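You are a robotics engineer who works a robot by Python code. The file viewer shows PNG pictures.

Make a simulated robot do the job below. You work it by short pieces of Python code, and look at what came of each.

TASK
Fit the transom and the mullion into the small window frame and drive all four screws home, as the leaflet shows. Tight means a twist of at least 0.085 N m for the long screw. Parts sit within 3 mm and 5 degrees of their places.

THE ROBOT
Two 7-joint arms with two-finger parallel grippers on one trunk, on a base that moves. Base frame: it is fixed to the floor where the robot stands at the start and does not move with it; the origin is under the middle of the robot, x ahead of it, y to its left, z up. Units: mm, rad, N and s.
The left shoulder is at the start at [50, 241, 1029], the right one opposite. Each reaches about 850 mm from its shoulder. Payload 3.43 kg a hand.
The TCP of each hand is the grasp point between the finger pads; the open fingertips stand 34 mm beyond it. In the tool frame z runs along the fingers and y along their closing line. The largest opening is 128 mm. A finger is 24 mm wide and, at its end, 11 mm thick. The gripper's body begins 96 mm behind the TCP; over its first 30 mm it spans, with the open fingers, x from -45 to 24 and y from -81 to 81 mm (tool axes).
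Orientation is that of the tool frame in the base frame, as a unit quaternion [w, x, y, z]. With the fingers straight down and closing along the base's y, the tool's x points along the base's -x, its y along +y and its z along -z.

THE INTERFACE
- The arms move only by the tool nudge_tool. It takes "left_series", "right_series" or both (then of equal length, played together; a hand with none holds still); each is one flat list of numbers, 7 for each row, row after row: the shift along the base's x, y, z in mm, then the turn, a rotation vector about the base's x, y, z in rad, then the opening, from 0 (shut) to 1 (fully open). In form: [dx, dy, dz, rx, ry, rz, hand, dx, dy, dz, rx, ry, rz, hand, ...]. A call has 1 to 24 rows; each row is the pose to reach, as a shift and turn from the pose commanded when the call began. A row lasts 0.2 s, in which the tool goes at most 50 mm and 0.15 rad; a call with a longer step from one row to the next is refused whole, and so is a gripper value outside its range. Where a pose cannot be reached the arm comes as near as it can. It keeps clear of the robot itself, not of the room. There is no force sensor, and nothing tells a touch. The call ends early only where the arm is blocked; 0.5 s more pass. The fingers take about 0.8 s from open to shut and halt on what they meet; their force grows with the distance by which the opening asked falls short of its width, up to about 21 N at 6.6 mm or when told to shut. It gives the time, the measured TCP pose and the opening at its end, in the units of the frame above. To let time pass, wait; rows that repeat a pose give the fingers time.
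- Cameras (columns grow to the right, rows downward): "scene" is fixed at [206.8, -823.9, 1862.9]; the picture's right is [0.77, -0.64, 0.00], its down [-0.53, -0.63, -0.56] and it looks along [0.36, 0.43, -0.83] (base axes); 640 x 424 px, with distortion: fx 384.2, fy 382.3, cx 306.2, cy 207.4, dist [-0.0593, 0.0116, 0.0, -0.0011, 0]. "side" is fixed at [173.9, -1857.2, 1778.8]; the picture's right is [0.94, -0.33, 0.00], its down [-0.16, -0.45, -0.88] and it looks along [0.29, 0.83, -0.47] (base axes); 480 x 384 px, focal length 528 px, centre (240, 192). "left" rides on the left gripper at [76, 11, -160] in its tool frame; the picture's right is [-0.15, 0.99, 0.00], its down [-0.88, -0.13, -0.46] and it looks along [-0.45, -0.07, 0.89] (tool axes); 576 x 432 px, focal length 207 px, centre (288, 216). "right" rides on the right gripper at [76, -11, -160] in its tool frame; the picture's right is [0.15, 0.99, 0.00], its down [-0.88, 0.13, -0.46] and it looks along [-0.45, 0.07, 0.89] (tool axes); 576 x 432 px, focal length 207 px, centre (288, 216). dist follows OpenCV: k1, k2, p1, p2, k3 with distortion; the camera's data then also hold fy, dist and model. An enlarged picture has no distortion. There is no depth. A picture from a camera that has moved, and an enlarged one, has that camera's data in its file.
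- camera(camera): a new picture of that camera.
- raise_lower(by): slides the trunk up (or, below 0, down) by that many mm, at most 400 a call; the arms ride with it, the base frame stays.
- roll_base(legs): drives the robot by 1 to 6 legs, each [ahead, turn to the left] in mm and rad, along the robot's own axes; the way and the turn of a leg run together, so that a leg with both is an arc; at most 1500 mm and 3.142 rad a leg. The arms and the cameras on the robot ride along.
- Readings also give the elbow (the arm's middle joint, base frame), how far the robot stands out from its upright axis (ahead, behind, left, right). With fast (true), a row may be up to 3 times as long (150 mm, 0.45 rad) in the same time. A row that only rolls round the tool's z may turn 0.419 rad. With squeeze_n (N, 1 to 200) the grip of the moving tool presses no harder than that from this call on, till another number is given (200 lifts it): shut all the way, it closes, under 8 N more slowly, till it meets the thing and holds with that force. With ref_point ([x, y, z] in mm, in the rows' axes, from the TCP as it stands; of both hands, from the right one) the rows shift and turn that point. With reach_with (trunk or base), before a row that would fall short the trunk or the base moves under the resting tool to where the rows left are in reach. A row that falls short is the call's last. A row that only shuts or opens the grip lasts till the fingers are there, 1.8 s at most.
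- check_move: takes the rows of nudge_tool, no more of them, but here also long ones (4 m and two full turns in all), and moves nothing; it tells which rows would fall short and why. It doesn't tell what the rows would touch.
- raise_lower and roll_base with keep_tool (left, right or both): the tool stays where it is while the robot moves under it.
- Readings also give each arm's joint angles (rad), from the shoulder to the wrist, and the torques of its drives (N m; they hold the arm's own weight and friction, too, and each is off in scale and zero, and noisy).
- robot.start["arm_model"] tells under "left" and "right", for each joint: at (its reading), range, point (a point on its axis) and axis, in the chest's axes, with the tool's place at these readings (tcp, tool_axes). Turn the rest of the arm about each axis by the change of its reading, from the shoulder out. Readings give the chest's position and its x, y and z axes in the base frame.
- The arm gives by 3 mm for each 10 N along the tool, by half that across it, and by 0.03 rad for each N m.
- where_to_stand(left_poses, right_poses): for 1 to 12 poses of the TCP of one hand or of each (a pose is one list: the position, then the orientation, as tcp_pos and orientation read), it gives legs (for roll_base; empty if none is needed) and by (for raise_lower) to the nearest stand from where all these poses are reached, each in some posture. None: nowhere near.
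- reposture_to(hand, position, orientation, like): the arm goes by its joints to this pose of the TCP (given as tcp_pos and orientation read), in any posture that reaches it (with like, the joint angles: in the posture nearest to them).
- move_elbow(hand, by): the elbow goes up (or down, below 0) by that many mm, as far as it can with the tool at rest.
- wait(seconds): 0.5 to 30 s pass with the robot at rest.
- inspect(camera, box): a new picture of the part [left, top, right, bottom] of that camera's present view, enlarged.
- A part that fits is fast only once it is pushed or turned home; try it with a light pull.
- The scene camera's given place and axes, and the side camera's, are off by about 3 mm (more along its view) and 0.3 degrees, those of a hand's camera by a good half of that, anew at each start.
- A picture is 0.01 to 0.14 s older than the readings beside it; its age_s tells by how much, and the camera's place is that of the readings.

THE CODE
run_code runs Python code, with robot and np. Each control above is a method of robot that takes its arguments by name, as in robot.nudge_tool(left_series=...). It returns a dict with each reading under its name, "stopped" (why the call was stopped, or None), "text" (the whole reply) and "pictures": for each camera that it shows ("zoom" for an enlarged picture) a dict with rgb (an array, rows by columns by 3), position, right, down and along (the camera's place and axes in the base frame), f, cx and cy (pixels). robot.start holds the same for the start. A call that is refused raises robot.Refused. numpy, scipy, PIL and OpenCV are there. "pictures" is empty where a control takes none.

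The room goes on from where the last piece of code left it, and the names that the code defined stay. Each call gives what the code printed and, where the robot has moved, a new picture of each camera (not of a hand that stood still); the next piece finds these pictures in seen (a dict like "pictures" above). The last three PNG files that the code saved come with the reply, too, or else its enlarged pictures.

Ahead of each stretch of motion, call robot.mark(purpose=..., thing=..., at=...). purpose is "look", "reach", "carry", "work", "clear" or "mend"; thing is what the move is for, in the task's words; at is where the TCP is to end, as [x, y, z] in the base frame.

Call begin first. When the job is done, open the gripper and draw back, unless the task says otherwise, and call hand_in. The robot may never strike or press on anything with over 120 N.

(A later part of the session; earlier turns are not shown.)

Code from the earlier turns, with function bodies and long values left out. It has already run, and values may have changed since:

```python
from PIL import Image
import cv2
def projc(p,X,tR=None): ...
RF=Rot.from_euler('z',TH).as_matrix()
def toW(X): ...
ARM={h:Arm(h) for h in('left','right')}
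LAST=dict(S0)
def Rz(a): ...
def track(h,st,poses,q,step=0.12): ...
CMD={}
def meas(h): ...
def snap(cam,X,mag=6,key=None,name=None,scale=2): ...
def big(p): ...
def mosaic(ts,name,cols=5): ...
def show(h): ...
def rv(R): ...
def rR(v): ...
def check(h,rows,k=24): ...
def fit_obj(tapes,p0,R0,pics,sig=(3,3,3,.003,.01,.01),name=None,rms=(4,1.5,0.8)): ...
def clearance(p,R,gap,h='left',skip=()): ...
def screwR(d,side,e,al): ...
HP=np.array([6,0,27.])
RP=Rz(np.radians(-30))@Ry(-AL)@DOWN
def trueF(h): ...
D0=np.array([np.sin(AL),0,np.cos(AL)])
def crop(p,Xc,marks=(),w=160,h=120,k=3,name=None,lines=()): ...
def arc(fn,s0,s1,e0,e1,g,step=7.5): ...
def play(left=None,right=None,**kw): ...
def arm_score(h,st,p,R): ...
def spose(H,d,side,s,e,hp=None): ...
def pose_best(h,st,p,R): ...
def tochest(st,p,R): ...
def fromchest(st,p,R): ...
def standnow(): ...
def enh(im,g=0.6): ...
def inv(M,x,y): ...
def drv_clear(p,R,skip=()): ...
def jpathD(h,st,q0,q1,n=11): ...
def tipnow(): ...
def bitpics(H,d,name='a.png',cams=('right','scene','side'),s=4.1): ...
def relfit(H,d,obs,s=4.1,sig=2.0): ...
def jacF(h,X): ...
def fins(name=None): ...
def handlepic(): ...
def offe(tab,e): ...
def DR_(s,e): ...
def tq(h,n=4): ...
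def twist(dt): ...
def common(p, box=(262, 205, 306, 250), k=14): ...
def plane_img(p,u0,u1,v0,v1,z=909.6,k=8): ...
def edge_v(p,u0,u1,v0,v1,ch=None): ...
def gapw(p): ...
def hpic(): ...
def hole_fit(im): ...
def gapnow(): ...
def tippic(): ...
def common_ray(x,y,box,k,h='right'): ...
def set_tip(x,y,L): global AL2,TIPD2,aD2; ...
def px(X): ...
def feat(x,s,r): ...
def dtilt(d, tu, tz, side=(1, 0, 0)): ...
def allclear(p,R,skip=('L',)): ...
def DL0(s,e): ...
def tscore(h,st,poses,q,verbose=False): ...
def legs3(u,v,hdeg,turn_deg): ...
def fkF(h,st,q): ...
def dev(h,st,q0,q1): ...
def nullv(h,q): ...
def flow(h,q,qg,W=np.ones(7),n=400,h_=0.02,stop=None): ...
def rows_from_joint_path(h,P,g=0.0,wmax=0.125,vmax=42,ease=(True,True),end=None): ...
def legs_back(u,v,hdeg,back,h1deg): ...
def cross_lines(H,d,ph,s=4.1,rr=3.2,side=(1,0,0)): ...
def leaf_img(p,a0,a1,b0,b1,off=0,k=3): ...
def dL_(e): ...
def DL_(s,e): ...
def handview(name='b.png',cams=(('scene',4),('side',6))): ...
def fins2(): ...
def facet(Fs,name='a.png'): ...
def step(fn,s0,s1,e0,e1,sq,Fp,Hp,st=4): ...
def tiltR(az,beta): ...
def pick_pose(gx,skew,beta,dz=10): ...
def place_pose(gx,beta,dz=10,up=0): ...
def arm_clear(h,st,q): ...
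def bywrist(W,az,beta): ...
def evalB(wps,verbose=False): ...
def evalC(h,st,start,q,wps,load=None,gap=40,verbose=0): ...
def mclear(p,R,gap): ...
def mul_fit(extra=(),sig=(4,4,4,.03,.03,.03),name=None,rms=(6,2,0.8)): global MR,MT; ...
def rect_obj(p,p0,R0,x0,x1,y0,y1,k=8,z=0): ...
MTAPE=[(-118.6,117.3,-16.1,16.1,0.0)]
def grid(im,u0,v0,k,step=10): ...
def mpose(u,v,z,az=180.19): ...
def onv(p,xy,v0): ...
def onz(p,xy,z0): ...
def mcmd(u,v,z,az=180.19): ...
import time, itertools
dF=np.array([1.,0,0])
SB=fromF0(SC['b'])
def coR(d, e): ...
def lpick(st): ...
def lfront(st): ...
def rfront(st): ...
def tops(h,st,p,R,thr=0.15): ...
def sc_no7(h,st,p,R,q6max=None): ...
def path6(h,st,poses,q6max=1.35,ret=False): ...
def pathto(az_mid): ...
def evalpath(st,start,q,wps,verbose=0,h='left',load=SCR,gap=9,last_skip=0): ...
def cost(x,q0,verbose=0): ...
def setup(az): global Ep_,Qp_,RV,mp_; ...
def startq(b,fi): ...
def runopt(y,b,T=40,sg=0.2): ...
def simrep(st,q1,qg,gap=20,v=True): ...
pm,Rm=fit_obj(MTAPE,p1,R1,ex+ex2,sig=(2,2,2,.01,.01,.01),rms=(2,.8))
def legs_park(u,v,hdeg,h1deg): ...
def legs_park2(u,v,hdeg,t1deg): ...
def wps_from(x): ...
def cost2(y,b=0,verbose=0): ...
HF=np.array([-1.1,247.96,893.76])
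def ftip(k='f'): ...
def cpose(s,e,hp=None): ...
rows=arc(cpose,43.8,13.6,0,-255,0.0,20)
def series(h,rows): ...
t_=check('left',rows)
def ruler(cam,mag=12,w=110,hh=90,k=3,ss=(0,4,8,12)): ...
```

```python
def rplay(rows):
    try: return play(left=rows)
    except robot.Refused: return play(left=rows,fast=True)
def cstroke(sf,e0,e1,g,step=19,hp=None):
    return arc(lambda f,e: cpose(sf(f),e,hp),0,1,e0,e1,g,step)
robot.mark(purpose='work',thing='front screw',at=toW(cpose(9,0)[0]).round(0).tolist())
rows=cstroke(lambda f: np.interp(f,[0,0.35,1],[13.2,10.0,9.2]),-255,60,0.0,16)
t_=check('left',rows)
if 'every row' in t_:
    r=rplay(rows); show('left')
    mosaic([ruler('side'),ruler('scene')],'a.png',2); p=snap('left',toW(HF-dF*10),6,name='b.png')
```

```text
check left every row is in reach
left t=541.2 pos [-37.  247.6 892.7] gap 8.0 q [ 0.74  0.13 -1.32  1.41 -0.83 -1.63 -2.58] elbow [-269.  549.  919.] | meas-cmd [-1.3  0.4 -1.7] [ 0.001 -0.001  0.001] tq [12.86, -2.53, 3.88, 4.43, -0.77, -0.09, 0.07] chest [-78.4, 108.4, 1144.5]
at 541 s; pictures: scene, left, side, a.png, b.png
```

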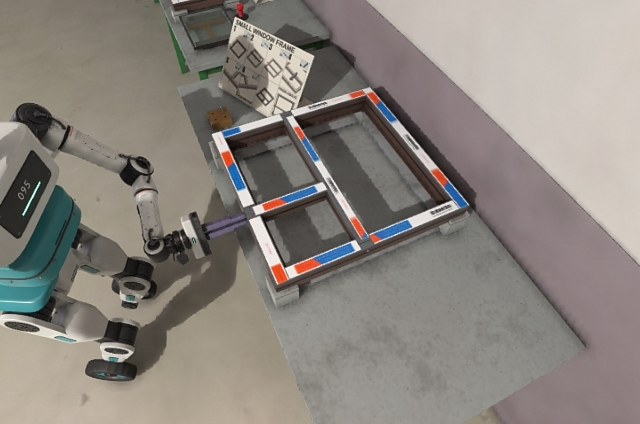

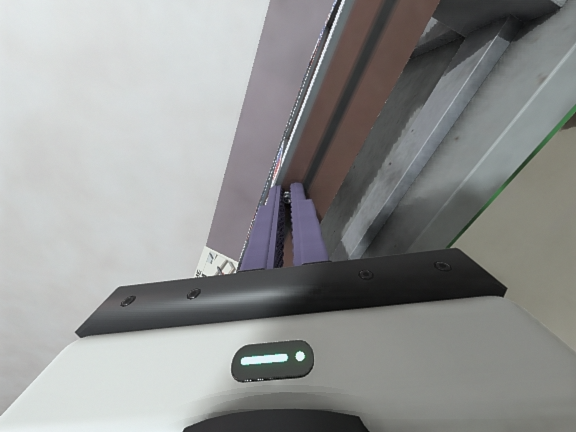

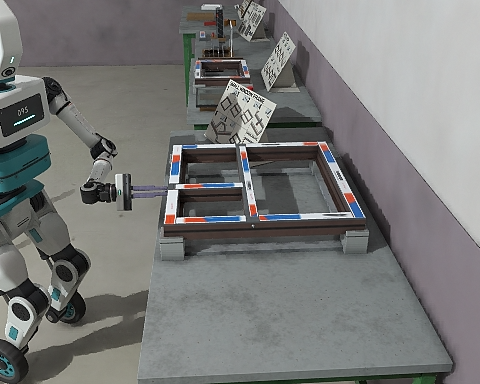

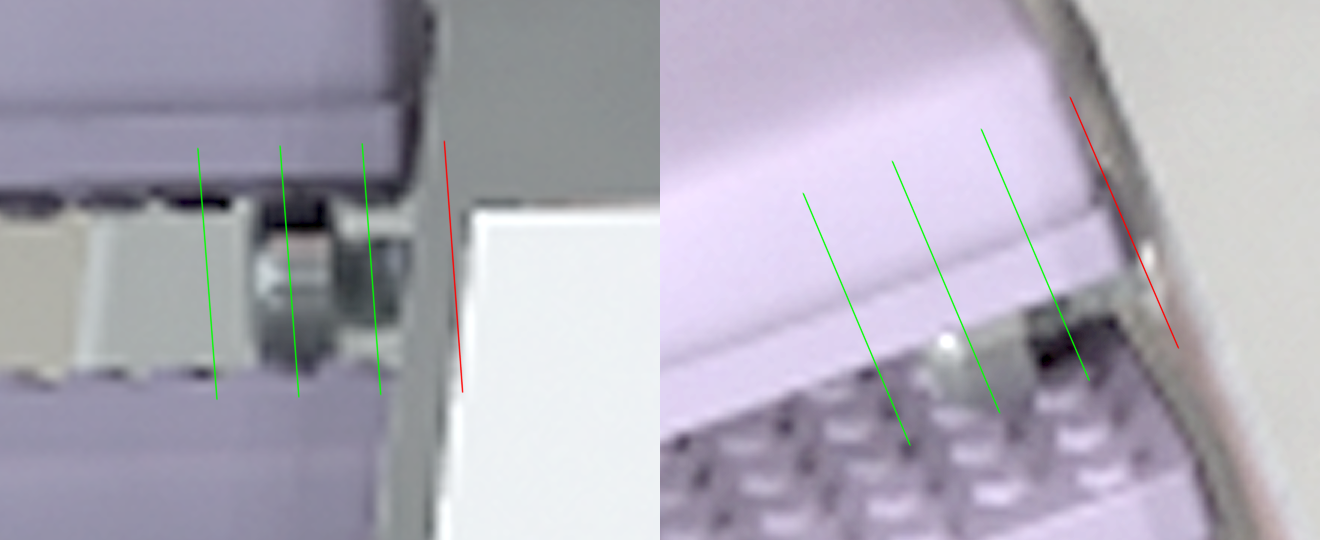

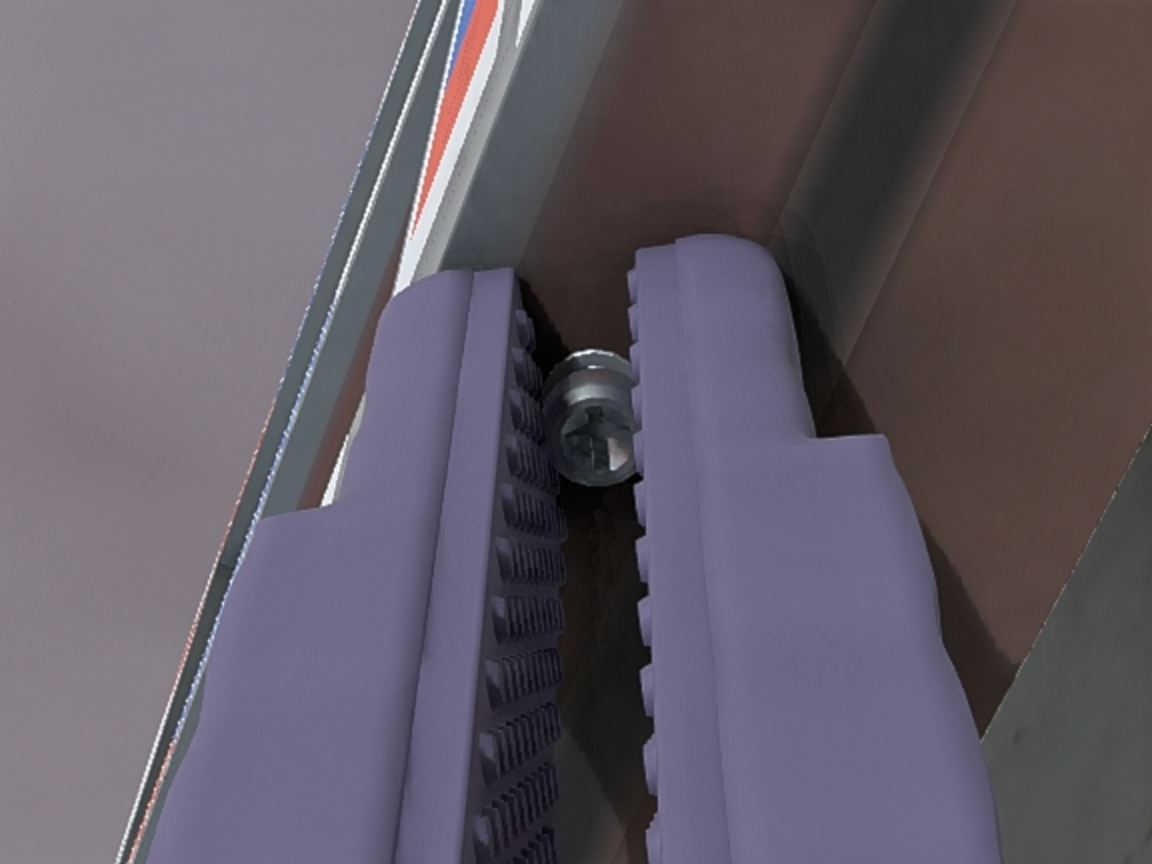

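```python
HTC=np.array([0,-0.1,26.5])
def cp2(s,e):
    p,R=cpose(s,e); return p+[0,0,np.interp(e,[-255,60],[0.3,0.8])],R
def crun(e_now,e0,e1,s0=10.4,s1=9.2,op=0.115,step=21):
    r=rplay([(*cp2(s1+0.4,e_now),op)]+arc(cp2,s1+0.6,s0,e_now,e0,op,step)+[(*cp2(s0,e0),0.0)])
    if r.get('stopped'): return None
    g0=LAST['left_finger_gap']; q0=np.round(LAST['left_joint angles'],2); d0=((meas('left')[0]-CMD['left'][0])@RF).round(1)
    r=rplay(arc(cp2,s0,s1,e0,e1,0.0,step-2)); print('gap',g0,q0,d0); show('left')
    return None if r.get('stopped') else e1
t_=check('left',arc(cp2,9.8,10.4,60,-250,0.115,21))
ims=[]; e=60
if 'every row' in t_:
    for i in range(2):
        e=crun(e,-250,50)
        ims+=[ruler('side'),ruler('scene')]
        if e is None: break
    mosaic(ims,'a.png',2)
```

```text
check left every row is in reach
gap 8.0 [ 0.32 -0.13 -0.71  1.42 -1.37 -1.18  2.59] [-0.  -0.1 -0.1]
left t=549.9 pos [-36.4 246.9 894.7] gap 8.0 q [ 0.7   0.13 -1.26  1.42 -0.87 -1.6  -2.44] elbow [-276.  546.  911.] | meas-cmd [-0.7 -1.1 -0.1] [ 0.003 -0.002  0.002] tq [13.04, -3.01, 4.0, 5.01, -1.26, -0.14, 0.13] chest [-78.2, 108.3, 1144.2]
gap 7.8 [ 0.32 -0.13 -0.71  1.42 -1.38 -1.18  2.59] [-0.4 -0.5 -0.1]
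left t=558.7 pos [-36.2 249.5 894.9] gap 7.7 q [ 0.7   0.12 -1.25  1.42 -0.88 -1.6  -2.44] elbow [-278.  546.  912.] | meas-cmd [-0.5  1.5  0.1] [0.002 0.003 0.008] tq [12.8, -2.8, 4.49, 5.81, -1.09, 0.08, 0.18] chest [-78.3, 108.3, 1144.3]
at 559 s; pictures: scene, left, side, a.png
```

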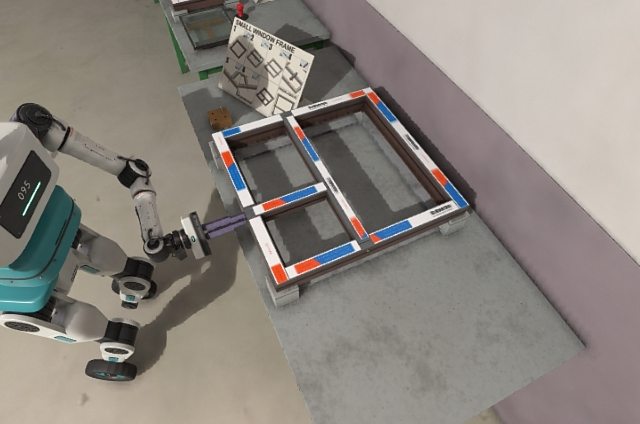

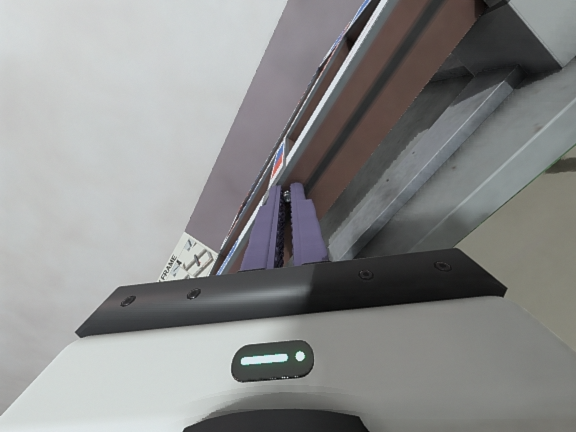

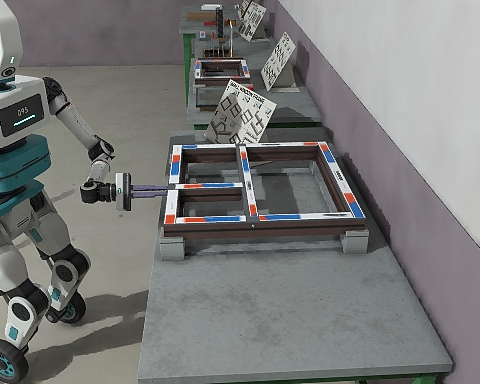

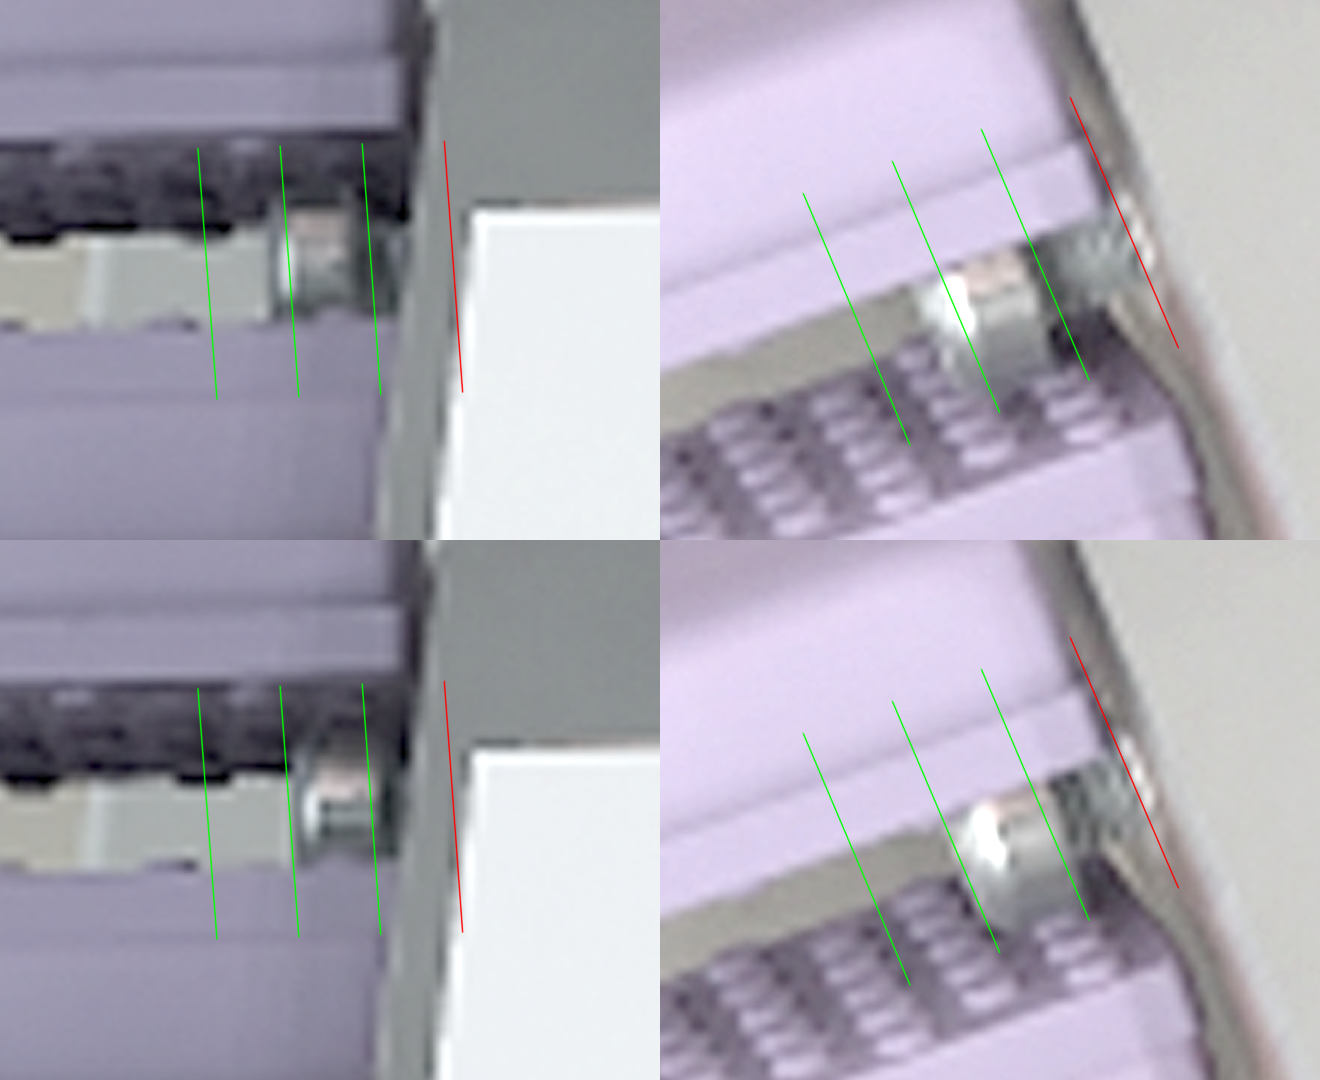

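```python
ims=[]
for s0,s1 in((10.0,8.9),(9.7,8.6),(9.3,8.4)):
    e=crun(e,-250,50,s0,s1)
    ims+=[ruler('side',hh=60),ruler('scene',hh=60)]
    if e is None: break
mosaic(ims,'a.png',2)
p=snap('left',toW(HF-dF*4),6,name='b.png')
```

```text
gap 7.8 [ 0.32 -0.13 -0.71  1.42 -1.38 -1.18  2.6 ] [-0.2  1.2  0.1]
left t=567.6 pos [-34.8 247.3 894.1] gap 7.8 q [ 0.7   0.12 -1.25  1.42 -0.88 -1.59 -2.44] elbow [-278.  548.  910.] | meas-cmd [ 0.6 -0.7 -0.7] [-0.001  0.003  0.005] tq [12.02, -3.27, 3.82, 4.85, -1.07, 0.02, 0.16] chest [-78.4, 108.3, 1144.7]
gap 7.9 [ 0.32 -0.14 -0.7   1.42 -1.39 -1.17  2.6 ] [ 1.4  0.3 -0.2]
left t=576.3 pos [-34.7 248.2 894.8] gap 7.8 q [ 0.68  0.12 -1.23  1.42 -0.9  -1.58 -2.44] elbow [-283.  549.  911.] | meas-cmd [ 0.4  0.2 -0. ] [-0.004  0.001  0.001] tq [12.25, -2.83, 3.47, 5.21, -0.74, 0.06, 0.02] chest [-79.1, 108.8, 1144.9]
gap 7.7 [ 0.32 -0.13 -0.7   1.42 -1.38 -1.17  2.6 ] [ 0.3 -0.3  0.5]
left t=584.8 pos [-34.3 248.5 893.5] gap 7.7 q [ 0.68  0.12 -1.23  1.42 -0.9  -1.57 -2.45] elbow [-285.  545.  908.] | meas-cmd [ 0.6  0.5 -1.3] [0.003 0.002 0.001] tq [12.38, -2.97, 3.39, 5.51, -0.8, -0.11, 0.1] chest [-79.1, 108.6, 1145.0]
at 585 s; pictures: scene, side, a.png, b.png
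```

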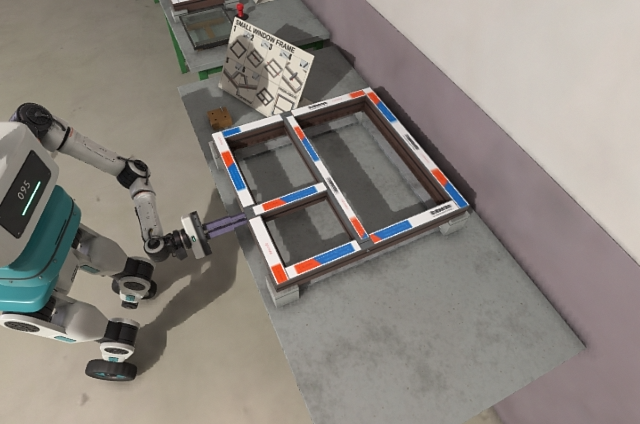

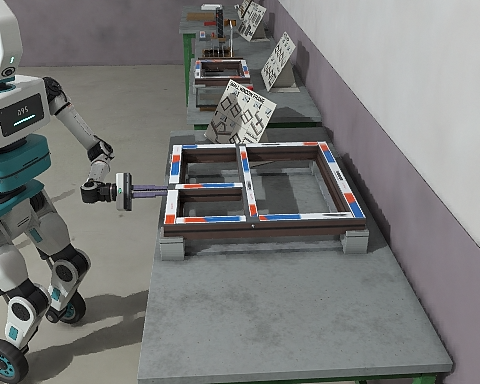

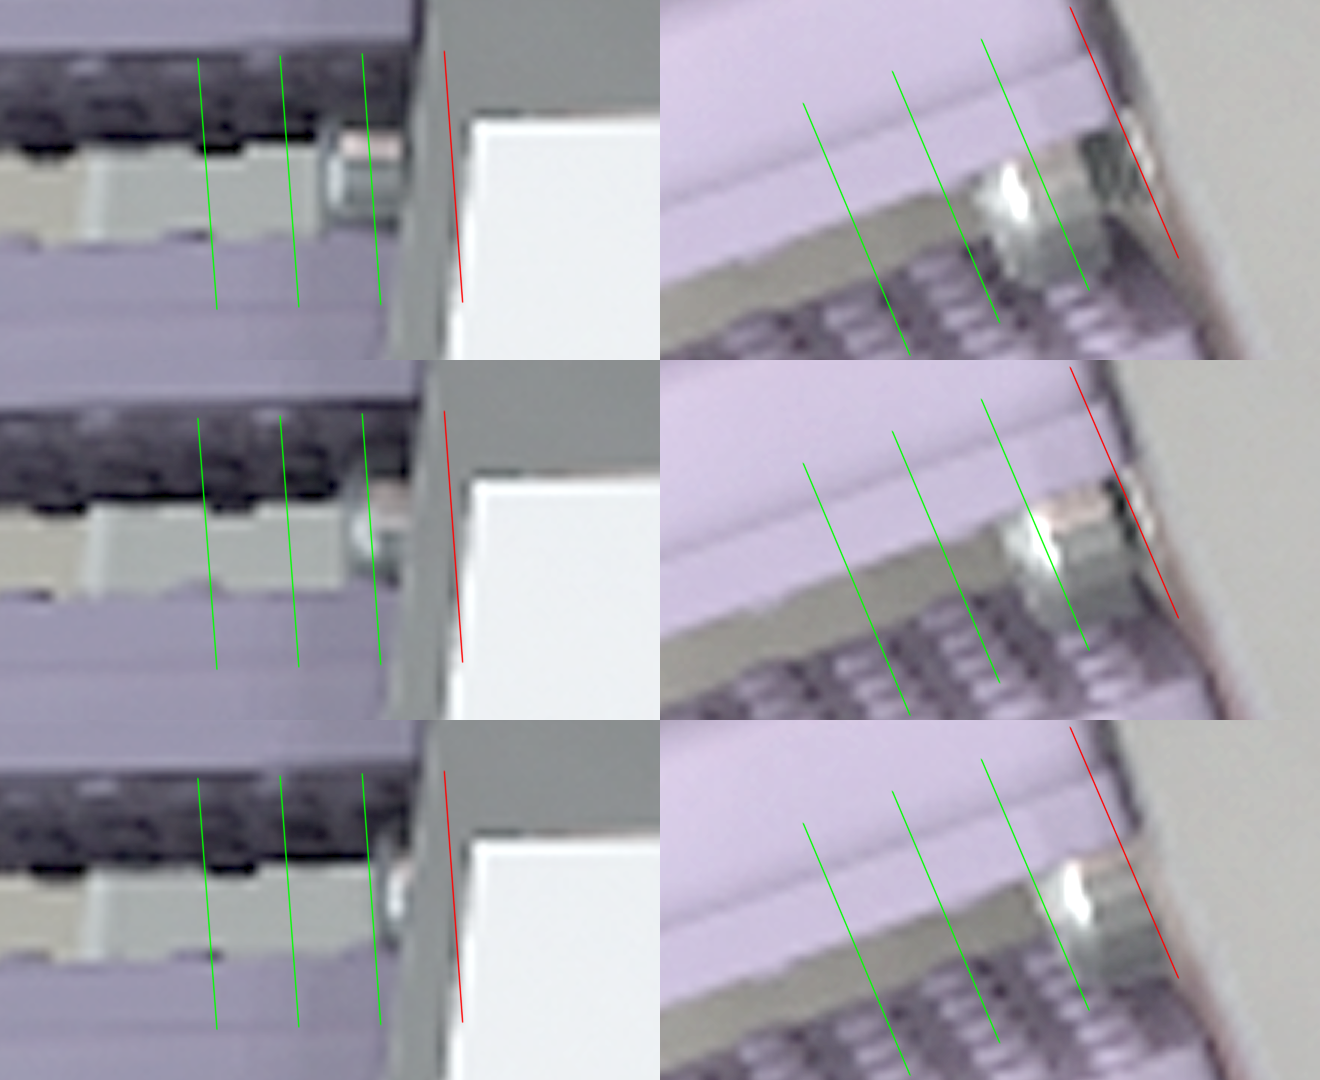

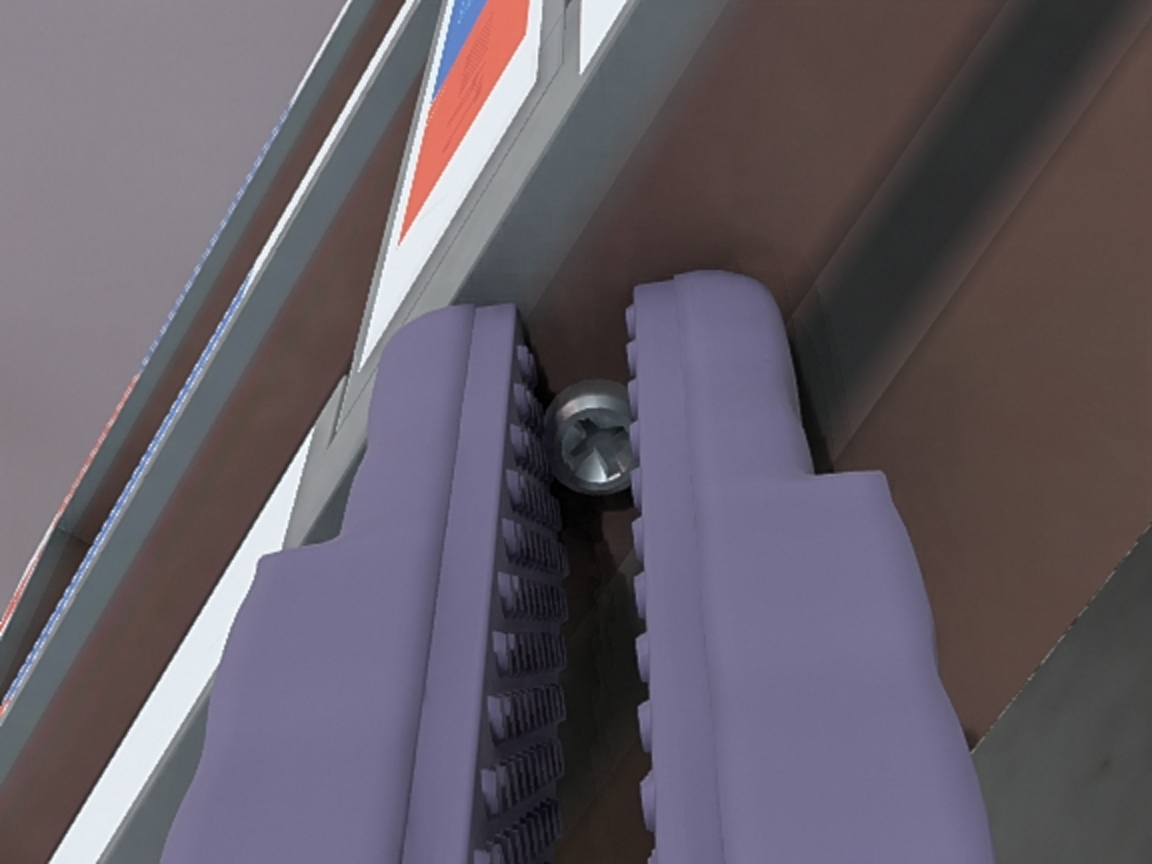

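```python
def mul_now():
    ex=[snap('scene',toW([u,248,910]),6) for u in(70,220)]+[snap('side',toW([145,248,910]),6)]
    return fit_obj(MTAPE,pm,Rm,ex,sig=(2,2,.2,.005,.002,.01),rms=(2,.8))
def cpic():
    t,R=trueF('left'); p=snap('left',toW(HF-dF*4),6); return enh(crop(p,t+R@[0,0,31],w=75,h=75,k=3)[0])
mul_now(); ims=[cpic()]
s0=9.2
r=rplay([(*cp2(9.2,e),0.115)]+arc(cp2,9.6,s0,e,-250,0.115,21)+[(*cp2(s0,-250),0.0)]); show('left'); ims.append(cpic())
r=rplay(arc(cp2,s0,9.0,-250,50,0.0,19)); e=50; show('left'); ims.append(cpic()); mosaic(ims,'a.png',3)
mul_now(); mosaic([ruler('side',hh=60),ruler('scene',hh=60)],'b.png',2)
```

```text
obj [144.04 247.53 910.05] [-0.    -0.    -0.003] sd [0.06 0.12 0.17] [0.003 0.002 0.001] [('scene', 160, 0.13), ('scene', 159, 0.14), ('side', 30, 0.22)]
left t=589.7 pos [-35.7 248.  894.8] gap 7.8 q [ 0.32 -0.14 -0.7   1.42 -1.39 -1.17  2.6 ] elbow [-394.  522.  860.] | meas-cmd [ 0.  -0.1  0.5] [ 0.001 -0.     0.001] tq [10.61, -5.06, 0.06, 7.21, -1.02, 0.32, 0.15] chest [-78.9, 108.7, 1144.4]
left t=593.5 pos [-36.1 247.6 895.1] gap 7.8 q [ 0.67  0.12 -1.22  1.42 -0.91 -1.57 -2.45] elbow [-285.  549.  905.] | meas-cmd [-0.6 -0.4  0.3] [ 0.     0.    -0.003] tq [13.14, -1.63, 4.34, 4.9, -0.99, -0.47, 0.06] chest [-79.1, 108.5, 1144.9]
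obj [143.98 247.59 910.05] [-0.    -0.    -0.003] sd [0.06 0.12 0.17] [0.003 0.002 0.001] [('scene', 160, 0.13), ('scene', 159, 0.13), ('side', 30, 0.23)]
at 593 s; pictures: scene, side, a.png, b.png
```

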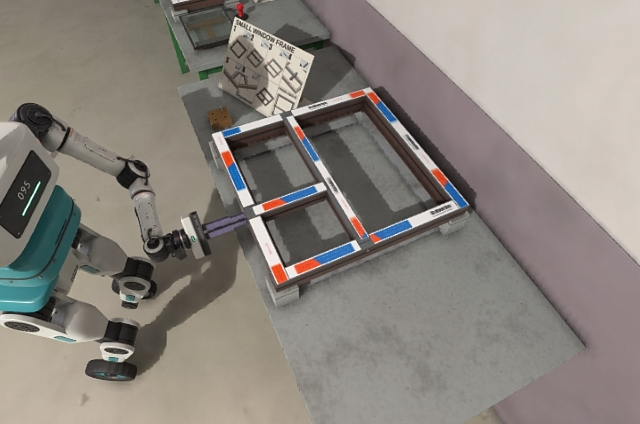

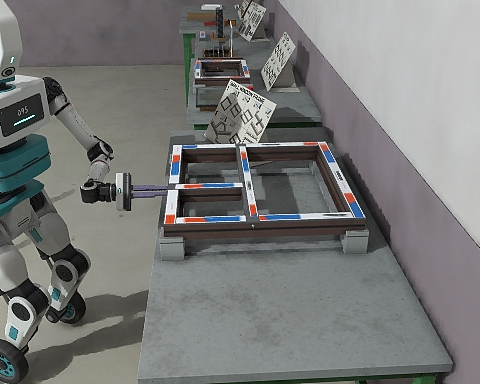

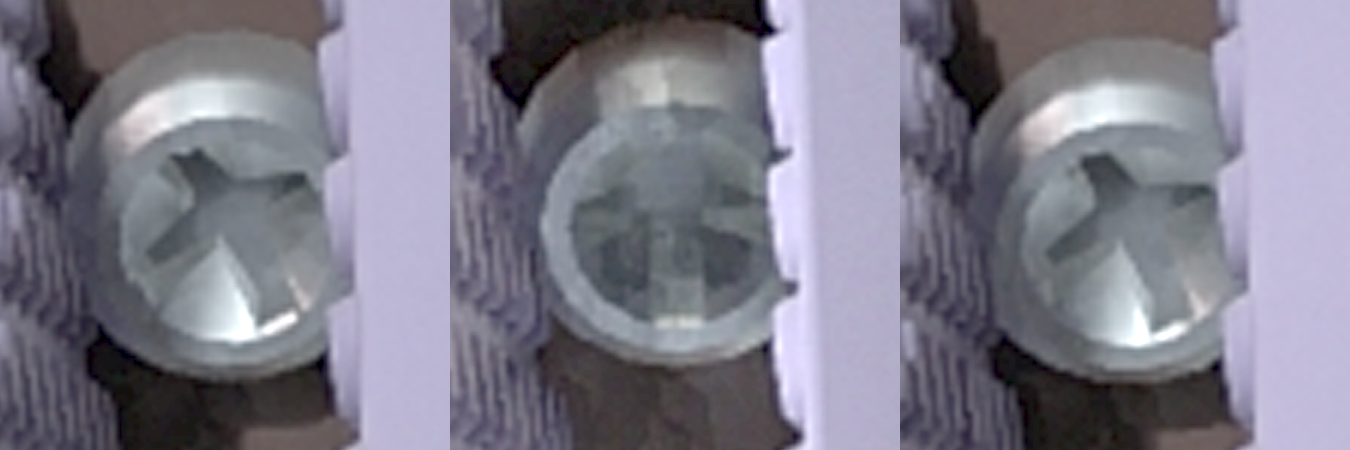

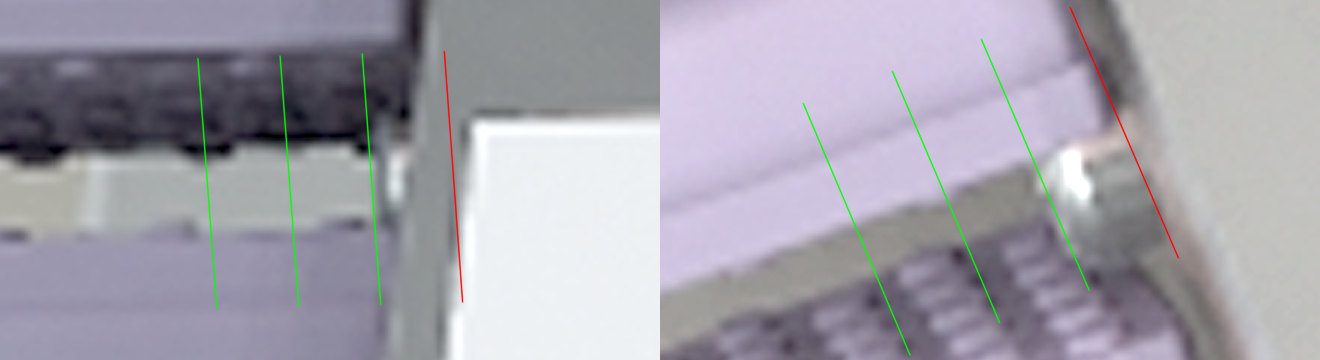

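```python
p=snap('left',toW(HF-dF*4),6,key='cr')
def unwarp(p,H,d,s,side,half=7,k=40):
    d=np.array(d,float); up=np.array([0,0,1.]); rt=np.cross(d,up)
    g=(np.arange(2*half*k)-half*k+0.5)/k; X=H-d*s+g[None,:,None]*rt-g[:,None,None]*up
    a=projc(p,toW(X.reshape(-1,3))).reshape(len(g),len(g),2).astype(np.float32)
    return enh(cv2.remap(big(p),a[...,0],a[...,1],cv2.INTER_CUBIC))
im=unwarp(p,HF,dF,4.0,None); Image.fromarray(im).save('a.png')
```

```text
at 593 s; pictures: a.png
```

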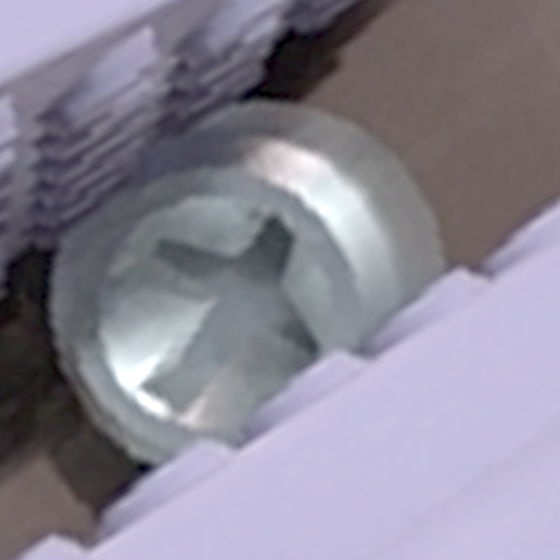

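```python
HB=np.array([299.3,248.6,893.7]); dB=np.array([-1.,0,0]); sideB=(0,1,0)
print([ (e,(spose(HB,dB,sideB,6.2,e)[0]-236*spose(HB,dB,sideB,6.2,e)[1][:,2]).round(0).tolist(),clearance(*spose(HB,dB,sideB,6.2,e),15,'left',('T',)),clearance(*spose(HB,dB,sideB,6.2,e),15,'left')) for e in(10,20,30,90,150,160,170)])
EB=np.arange(15,166,15)
res=[]; t0=time.time()
for u,v,h,z in itertools.product((-260,),(150,250,350,450,550),(-90,-75,-60,-45),(1144.6,1060)):
    st=(u,v,h,z); m=[pose_best('left',st,*spose(HB,dB,sideB,8,e)) for e in EB]
    res.append((sum(min(x,0.3) for x in m if x>0.1),st,np.round(m,2)))
res.sort(key=lambda r:-r[0])
for r in res[:10]: print(round(r[0],2),r[1],r[2])
print(time.time()-t0)
```

```text
[(10, [465.0, 38.0, 931.0], ((29.0, 'mullion'), (-15.2, 'R')), ((1.3, 'T'), (-15.2, 'R'))), (20, [465.0, 47.0, 967.0], ((29.0, 'mullion'), (14.7, 'R')), ((1.3, 'T'), (14.7, 'R'))), (30, [465.0, 63.0, 1001.0], ((29.0, 'mullion'), (39.6, 'R')), ((1.3, 'T'), (25.4, 'T'))), (90, [465.0, 249.0, 1108.0], ((29.0, 'mullion'), (56.1, 'mullion')), ((1.3, 'T'), (31.2, 'T'))), (150, [465.0, 434.0, 1001.0], ((29.0, 'mullion'), (54.0, 'mullion')), ((1.3, 'T'), (25.4, 'T'))), (160, [465.0, 450.0, 967.0], ((29.0, 'mullion'), (54.1, 'mullion')), ((1.3, 'T'), (25.4, 'T'))), (170, [465.0, 460.0, 931.0], ((29.0, 'mullion'), (54.6, 'mullion')), ((1.3, 'T'), (25.4, 'T')))]
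2.66 (-260, 250, -75, 1144.6) [-0.11  0.26  0.32  0.42  0.48  0.43  0.45  0.42  0.45  0.34 -0.11]
2.59 (-260, 150, -60, 1144.6) [-0.11  0.28  0.31  0.38  0.43  0.42  0.45  0.43  0.37  0.22 -0.11]
2.56 (-260, 350, -90, 1144.6) [-0.11  0.16  0.31  0.44  0.47  0.43  0.43  0.46  0.47  0.33 -0.11]
2.56 (-260, 250, -90, 1144.6) [-0.11  0.34  0.46  0.46  0.42  0.45  0.47  0.41  0.29  0.17 -0.11]
2.54 (-260, 250, -75, 1060) [-0.11  0.2   0.29  0.3   0.32  0.34  0.36  0.27  0.34  0.28 -0.11]
2.4 (-260, 250, -90, 1060) [-0.11  0.32  0.33  0.29  0.32  0.36  0.31  0.29  0.21  0.1  -0.11]
2.37 (-260, 150, -75, 1144.6) [-0.11  0.34  0.43  0.47  0.44  0.49  0.44  0.42  0.27  0.08 -0.16]
2.34 (-260, 150, -60, 1060) [-0.11  0.26  0.22  0.26  0.3   0.33  0.34  0.3   0.26  0.15 -0.11]
2.3 (-260, 250, -60, 1144.6) [-0.21  0.05  0.22  0.29  0.41  0.46  0.43  0.42  0.45  0.41 -0.11]
2.3 (-260, 350, -90, 1060) [-0.11  0.1   0.22  0.29  0.31  0.3   0.3   0.29  0.32  0.3  -0.11]
0.709575891494751
at 593 s; pictures: none, as the robot has not moved
```

```python
S2=(-262,250,-77,1144.6)
for e in(30,90,150):
    print('e',e); [print('   ',*o) for o in tops('left',S2,*spose(HB,dB,sideB,8,e),0.2)]
PB=[spose(HB,dB,sideB,8,e) for e in np.arange(30,151,10)]
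Q,m,E=arm_score('left',S2,*spose(HB,dB,sideB,8,90)); out=[]
for b in range(4):
    for i in range(72):
        if m[b,i]>0.15:
            a=tscore('left',S2,PB[6:],Q[b,i]); c=tscore('left',S2,PB[6::-1],Q[b,i]); d_=tscore('left',S2,[spose(HB,dB,sideB,s,90) for s in(30,50,70)],Q[b,i])
            out.append((min(a[0],c[0],d_[0]),b,i,Q[b,i].round(2),E[i].round(0),a[1],c[1]))
out.sort(key=lambda o:-o[0])
for o in out[:14]: print(*o)
```

```text
e 30
    0.27 [ 1.68  0.55  2.25  1.11  0.18  1.73 -2.7 ] [ 212.   45. 1161.]
e 90
    0.43 [ 2.06  0.7   1.85  1.45 -2.42 -1.58 -0.53] [ 239.  109. 1246.]
    0.39 [2.06 0.7  1.85 1.45 0.73 1.58 2.61] [ 239.  109. 1246.]
    0.43 [ 0.69  2.06 -1.36  1.45  2.43 -1.57  0.55] [ 243.  395. 1246.]
    0.41 [ 0.69  2.06 -1.36  1.45 -0.71  1.57 -2.59] [ 243.  395. 1246.]
e 150
    0.22 [ 0.4   1.89 -1.99  1.15 -2.65 -1.78 -0.9 ] [ 268.  361. 1214.]
    0.32 [ 1.22  2.08 -2.16  1.15 -0.03  1.69  2.61] [ 226.  447. 1181.]
0.08 0 8 [ 2.21  0.74  1.89  1.45 -2.55 -1.51 -0.44] [ 241.  132. 1269.] (114, 'B') (46, 'R')
0.07 0 7 [ 2.28  0.75  1.9   1.45 -2.62 -1.48 -0.39] [ 242.  145. 1278.] (114, 'B') (46, 'R')
0.06 0 9 [ 2.13  0.72  1.87  1.45 -2.48 -1.54 -0.48] [ 240.  120. 1258.] (114, 'B') (46, 'R')
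0.04 0 10 [ 2.06  0.7   1.85  1.45 -2.42 -1.58 -0.53] [ 239.  109. 1246.] (114, 'B') (46, 'R')
0.03 0 6 [ 2.35  0.77  1.92  1.45 -2.69 -1.45 -0.33] [ 243.  158. 1287.] (114, 'B') (46, 'R')
0.03 0 11 [ 1.99  0.69  1.83  1.45 -2.35 -1.62 -0.57] [ 238.   99. 1233.] (114, 'B') (46, 'R')
0.03 0 12 [ 1.92  0.67  1.81  1.45 -2.29 -1.66 -0.61] [ 236.   90. 1219.] (114, 'B') (46, 'R')
0.03 0 13 [ 1.85  0.66  1.78  1.45 -2.23 -1.71 -0.65] [ 235.   83. 1205.] (114, 'B') (46, 'R')
0.03 0 14 [ 1.78  0.65  1.76  1.45 -2.17 -1.76 -0.68] [ 234.   76. 1190.] (114, 'B') (46, 'R')
0.03 0 15 [ 1.71  0.64  1.74  1.45 -2.11 -1.81 -0.72] [ 233.   71. 1174.] (114, 'B') (46, 'R')
0.03 2 56 [ 1.45  2.03 -1.64  1.45  2.07 -1.85  0.77] [ 237.  436. 1158.] (78, 'T') (46, 'R')
0.03 2 57 [ 1.32  2.03 -1.59  1.45  2.13 -1.8   0.74] [ 238.  432. 1174.] (86, 'T') (46, 'R')
0.03 2 58 [ 1.19  2.03 -1.54  1.45  2.18 -1.75  0.71] [ 239.  427. 1190.] (95, 'T') (46, 'R')
0.03 2 59 [ 1.06  2.03 -1.49  1.45  2.24 -1.7   0.67] [ 240.  421. 1205.] (102, 'T') (46, 'R')
at 593 s; pictures: none, as the robot has not moved
```

```python
def gpose(H,d,side,s,e,al,flip=False):
    al_=np.radians(al); R=screwR(d,side,np.radians(e),al_); D=np.array([np.sin(al_),0,np.cos(al_)]); hp=np.array([12,0,34.-1.5*(al>60)])-5.5*D
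    p=H-np.array(d)*s-R@hp
    return p,(R@Rz(np.pi) if flip else R)
def srange(st,al,flip,thr=0.12,nq=10):
    Es=np.arange(10,171,10); P=[gpose(HB,dB,sideB,6.4,e,al,flip) for e in Es]
    ok=[clearance(p,R,15,'left')[1][0]>1.0 and clearance(p,R,15,'left',('T',))[1][0]>15 for p,R in P]
    o=arm_score('left',st,*P[8])
    if o is None: return 0,
    Q,m,E=o; idx=[(b,i) for b in range(4) for i in range(0,72,4) if m[b,i]>0.2]; best=(0,); rg=ARM['left'].rg
    for b,i in idx:
        ext=[]
        for seq in(range(8,17),range(8,-1,-1)):
            tr=track('left',st,[P[k] for k in seq],Q[b,i].copy()); last=8
            for k,(q,e) in zip(seq,tr):
                if e>3e-3 or not ok[k] or np.minimum(q-rg[:,0],rg[:,1]-q).min()<thr or q[3]<0.4 or abs(q[5])<0.25 or arm_clear('left',st,q)[0]<20: break
                last=k
            ext.append(int(Es[last]))
        if ext[0]-ext[1]>best[0]: best=(ext[0]-ext[1],ext[1],ext[0],Q[b,i].round(2),E[i].round(0))
    return best
t0=time.time()
for al,flip in((55,False),(55,True),(75,False),(75,True)):
    for st in [(-262,250,-77,1144.6),(-262,420,-75,1144.6),(-262,150,-55,1144.6),(-262,300,-45,1144.6)]:
        print(al,flip,st[1:3],*srange(st,al,flip))
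print(time.time()-t0)
```

```text
55 False (250, -77) 110 30 140 [ 2.21  0.73  1.89  1.46 -2.55 -1.51 -0.44] [ 240.  131. 1269.]
55 False (420, -75) 110 60 170 [ 2.2   0.61  2.34  1.26 -2.63 -1.51  0.08] [ 220.  283. 1279.]
55 False (150, -55) 120 30 150 [ 2.05  0.47  2.13  1.35 -2.56 -1.55 -0.42] [ 231.  136. 1259.]
55 False (300, -45) 50 80 130 [ 1.84  0.85 -2.28  1.    2.44 -1.71  0.76] [ 251.  443. 1190.]
55 True (250, -77) 120 40 160 [ 0.05  2.16 -1.2   1.46 -0.3   1.4   0.25] [ 245.  316. 1302.]
55 True (420, -75) 110 60 170 [2.2  0.61 2.34 1.26 0.51 1.51 0.08] [ 220.  283. 1279.]
55 True (150, -55) 120 30 150 [ 2.25  0.6   2.31  1.35  0.3   1.46 -0.22] [ 233.  188. 1289.]
55 True (300, -45) 90 80 170 [ 1.84  0.85 -2.28  1.   -0.7   1.71  0.76] [ 251.  443. 1190.]
75 False (250, -77) 130 20 150 [ 2.03  0.44  1.69  1.86 -2.11 -1.34 -0.79] [ 185.   51. 1263.]
75 False (420, -75) 120 40 160 [ 2.19  0.22  2.09  1.67 -2.3  -1.22 -0.17] [ 129.  215. 1310.]
75 False (150, -55) 140 20 160 [ 1.98  0.15  1.85  1.77 -2.12 -1.36 -0.77] [ 179.   55. 1259.]
75 False (300, -45) 70 40 110 [ 2.12 -0.12  2.37  1.49 -2.33 -1.28 -0.13] [ 119.  226. 1294.]
75 True (250, -77) 130 20 150 [ 2.03  0.44  1.69  1.86  1.03  1.34 -0.79] [ 185.   51. 1263.]
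75 True (420, -75) 130 40 170 [ 1.96  0.11  1.89  1.67  1.11  1.44 -0.32] [ 110.  172. 1254.]
75 True (150, -55) 150 20 170 [ 2.23  0.25  2.03  1.77  0.75  1.15 -0.59] [ 178.  104. 1318.]
75 True (300, -45) 100 70 170 [ 1.84  1.09 -1.94  1.49 -1.2   1.57  1.14] [ 242.  513. 1181.]
17.867794513702393
at 593 s; pictures: none, as the robot has not moved
```

```python
for st in [(-262,v,h,1144.6) for v,h in((100,-45),(100,-55),(150,-55),(150,-65),(200,-60),(200,-70),(50,-45),(50,-35))]:
    print(st[1:3],*srange(st,55,False,0.15))
```

```text
(100, -45) 80 50 130 [ 1.98  0.38  2.22  1.22 -2.57 -1.6  -0.41] [ 221.  140. 1247.]
(100, -55) 90 30 120 [ 1.85  0.47  1.91  1.33 -2.34 -1.67 -0.67] [ 242.   76. 1212.]
(150, -55) 100 40 140 [ 2.05  0.47  2.13  1.35 -2.56 -1.55 -0.42] [ 231.  136. 1259.]
(150, -65) 90 50 140 [ 2.15  0.66  1.97  1.41 -2.6  -1.5  -0.51] [ 248.  112. 1265.]
(200, -60) 110 40 150 [ 2.07  0.47  2.11  1.38 -2.53 -1.55 -0.38] [ 228.  147. 1263.]
(200, -70) 100 40 140 [ 2.17  0.67  1.95  1.44 -2.57 -1.5  -0.47] [ 244.  123. 1268.]
(50, -45) 80 30 110 [ 1.81  0.38  1.96  1.2  -2.35 -1.71 -0.64] [ 232.   84. 1203.]
(50, -35) 50 60 110 [ 1.91  0.31  2.29  1.04 -2.58 -1.68 -0.38] [ 208.  149. 1228.]
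at 593 s; pictures: none, as the robot has not moved
```

```python
S2=(-262,210,-63,1144.6); rr=srange(S2,55,False,0.15); print(rr); QH=rr[3].astype(float)
def pickR(az): return Rz(np.radians(az+30))@RP
pre=spose(HB,dB,sideB,68,90); upB=(pre[0]+[-10,0,85],pre[1])
tr=track('left',S2,[spose(HB,dB,sideB,s,90) for s in(6.4,30,50,68)]+[(pre[0]+(upB[0]-pre[0])*f,pre[1]) for f in(.33,.66,1)],QH.copy()); QC=tr[-1][0]; print([q.round(2) for q,e in tr[3::3]])
CAR=tochest(S2,*upB); S1=standnow(); carry=fromchest(S1,*CAR); print(carry[0].round(0),carry[1][:,2].round(2))
SCO=np.array([HP+D0*s for s in(0,17,34,52)])
for az in(-60,-45,-30,-10,10,30,50,70,90):
    R=pickR(az); G=SB-[0,0,2]-R@HP
    m,q,B,cl=evalpath(S1,carry,QC,[(G+[0,0,110],rR(0.15*rv(carry[1]@R.T))@R),(G+[0,0,50],R),(G,R)],load=None)
    print(az,m,None if q is None else q.round(2),len(B),cl)
```

```text
(110, 40, 150, array([ 2.09,  0.51,  2.08,  1.41, -2.53, -1.54, -0.39]), array([ 230.,  144., 1265.]))
[array([ 1.98,  0.68,  2.14,  1.01, -2.53, -1.71, -0.28]), array([ 2.16,  0.59,  1.98,  1.08, -2.59, -1.82, -0.3 ])]
[-135.  845. 1000.] [-0.45 -0.35 -0.82]
-60 -9 None 19 None
-45 0.03 [ 1.79  0.97  2.54  0.89 -1.61 -1.32 -2.23] 18 ((-1.2, 'sb'), (157, 'body'))
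-30 0.03 [ 2.78  1.34  2.54  1.26 -2.39 -0.57 -2.11] 17 ((-1.5, 'sb'), (149, 'body'))
-10 0.03 [ 2.77  1.2   2.48  1.58 -1.21 -0.36 -2.97] 16 ((-1.2, 'sb'), (135, 'body'))
10 -9 None 15 None
30 -9 None 15 None
50 0.03 [ 1.9   0.14  2.54  1.6  -2.03  0.34 -0.05] 15 ((-0.8, 'sb'), (58, 'F'))
70 0.2 [ 1.32 -0.18  1.71  1.29 -2.19 -0.6   1.03] 15 ((-12.2, 'F'), (34, 'F'))
90 0.21 [ 1.29  0.05  1.6   0.76 -2.37 -1.13  1.52] 16 ((-14.4, 'L'), (33, 'L'))
at 593 s; pictures: none, as the robot has not moved
```

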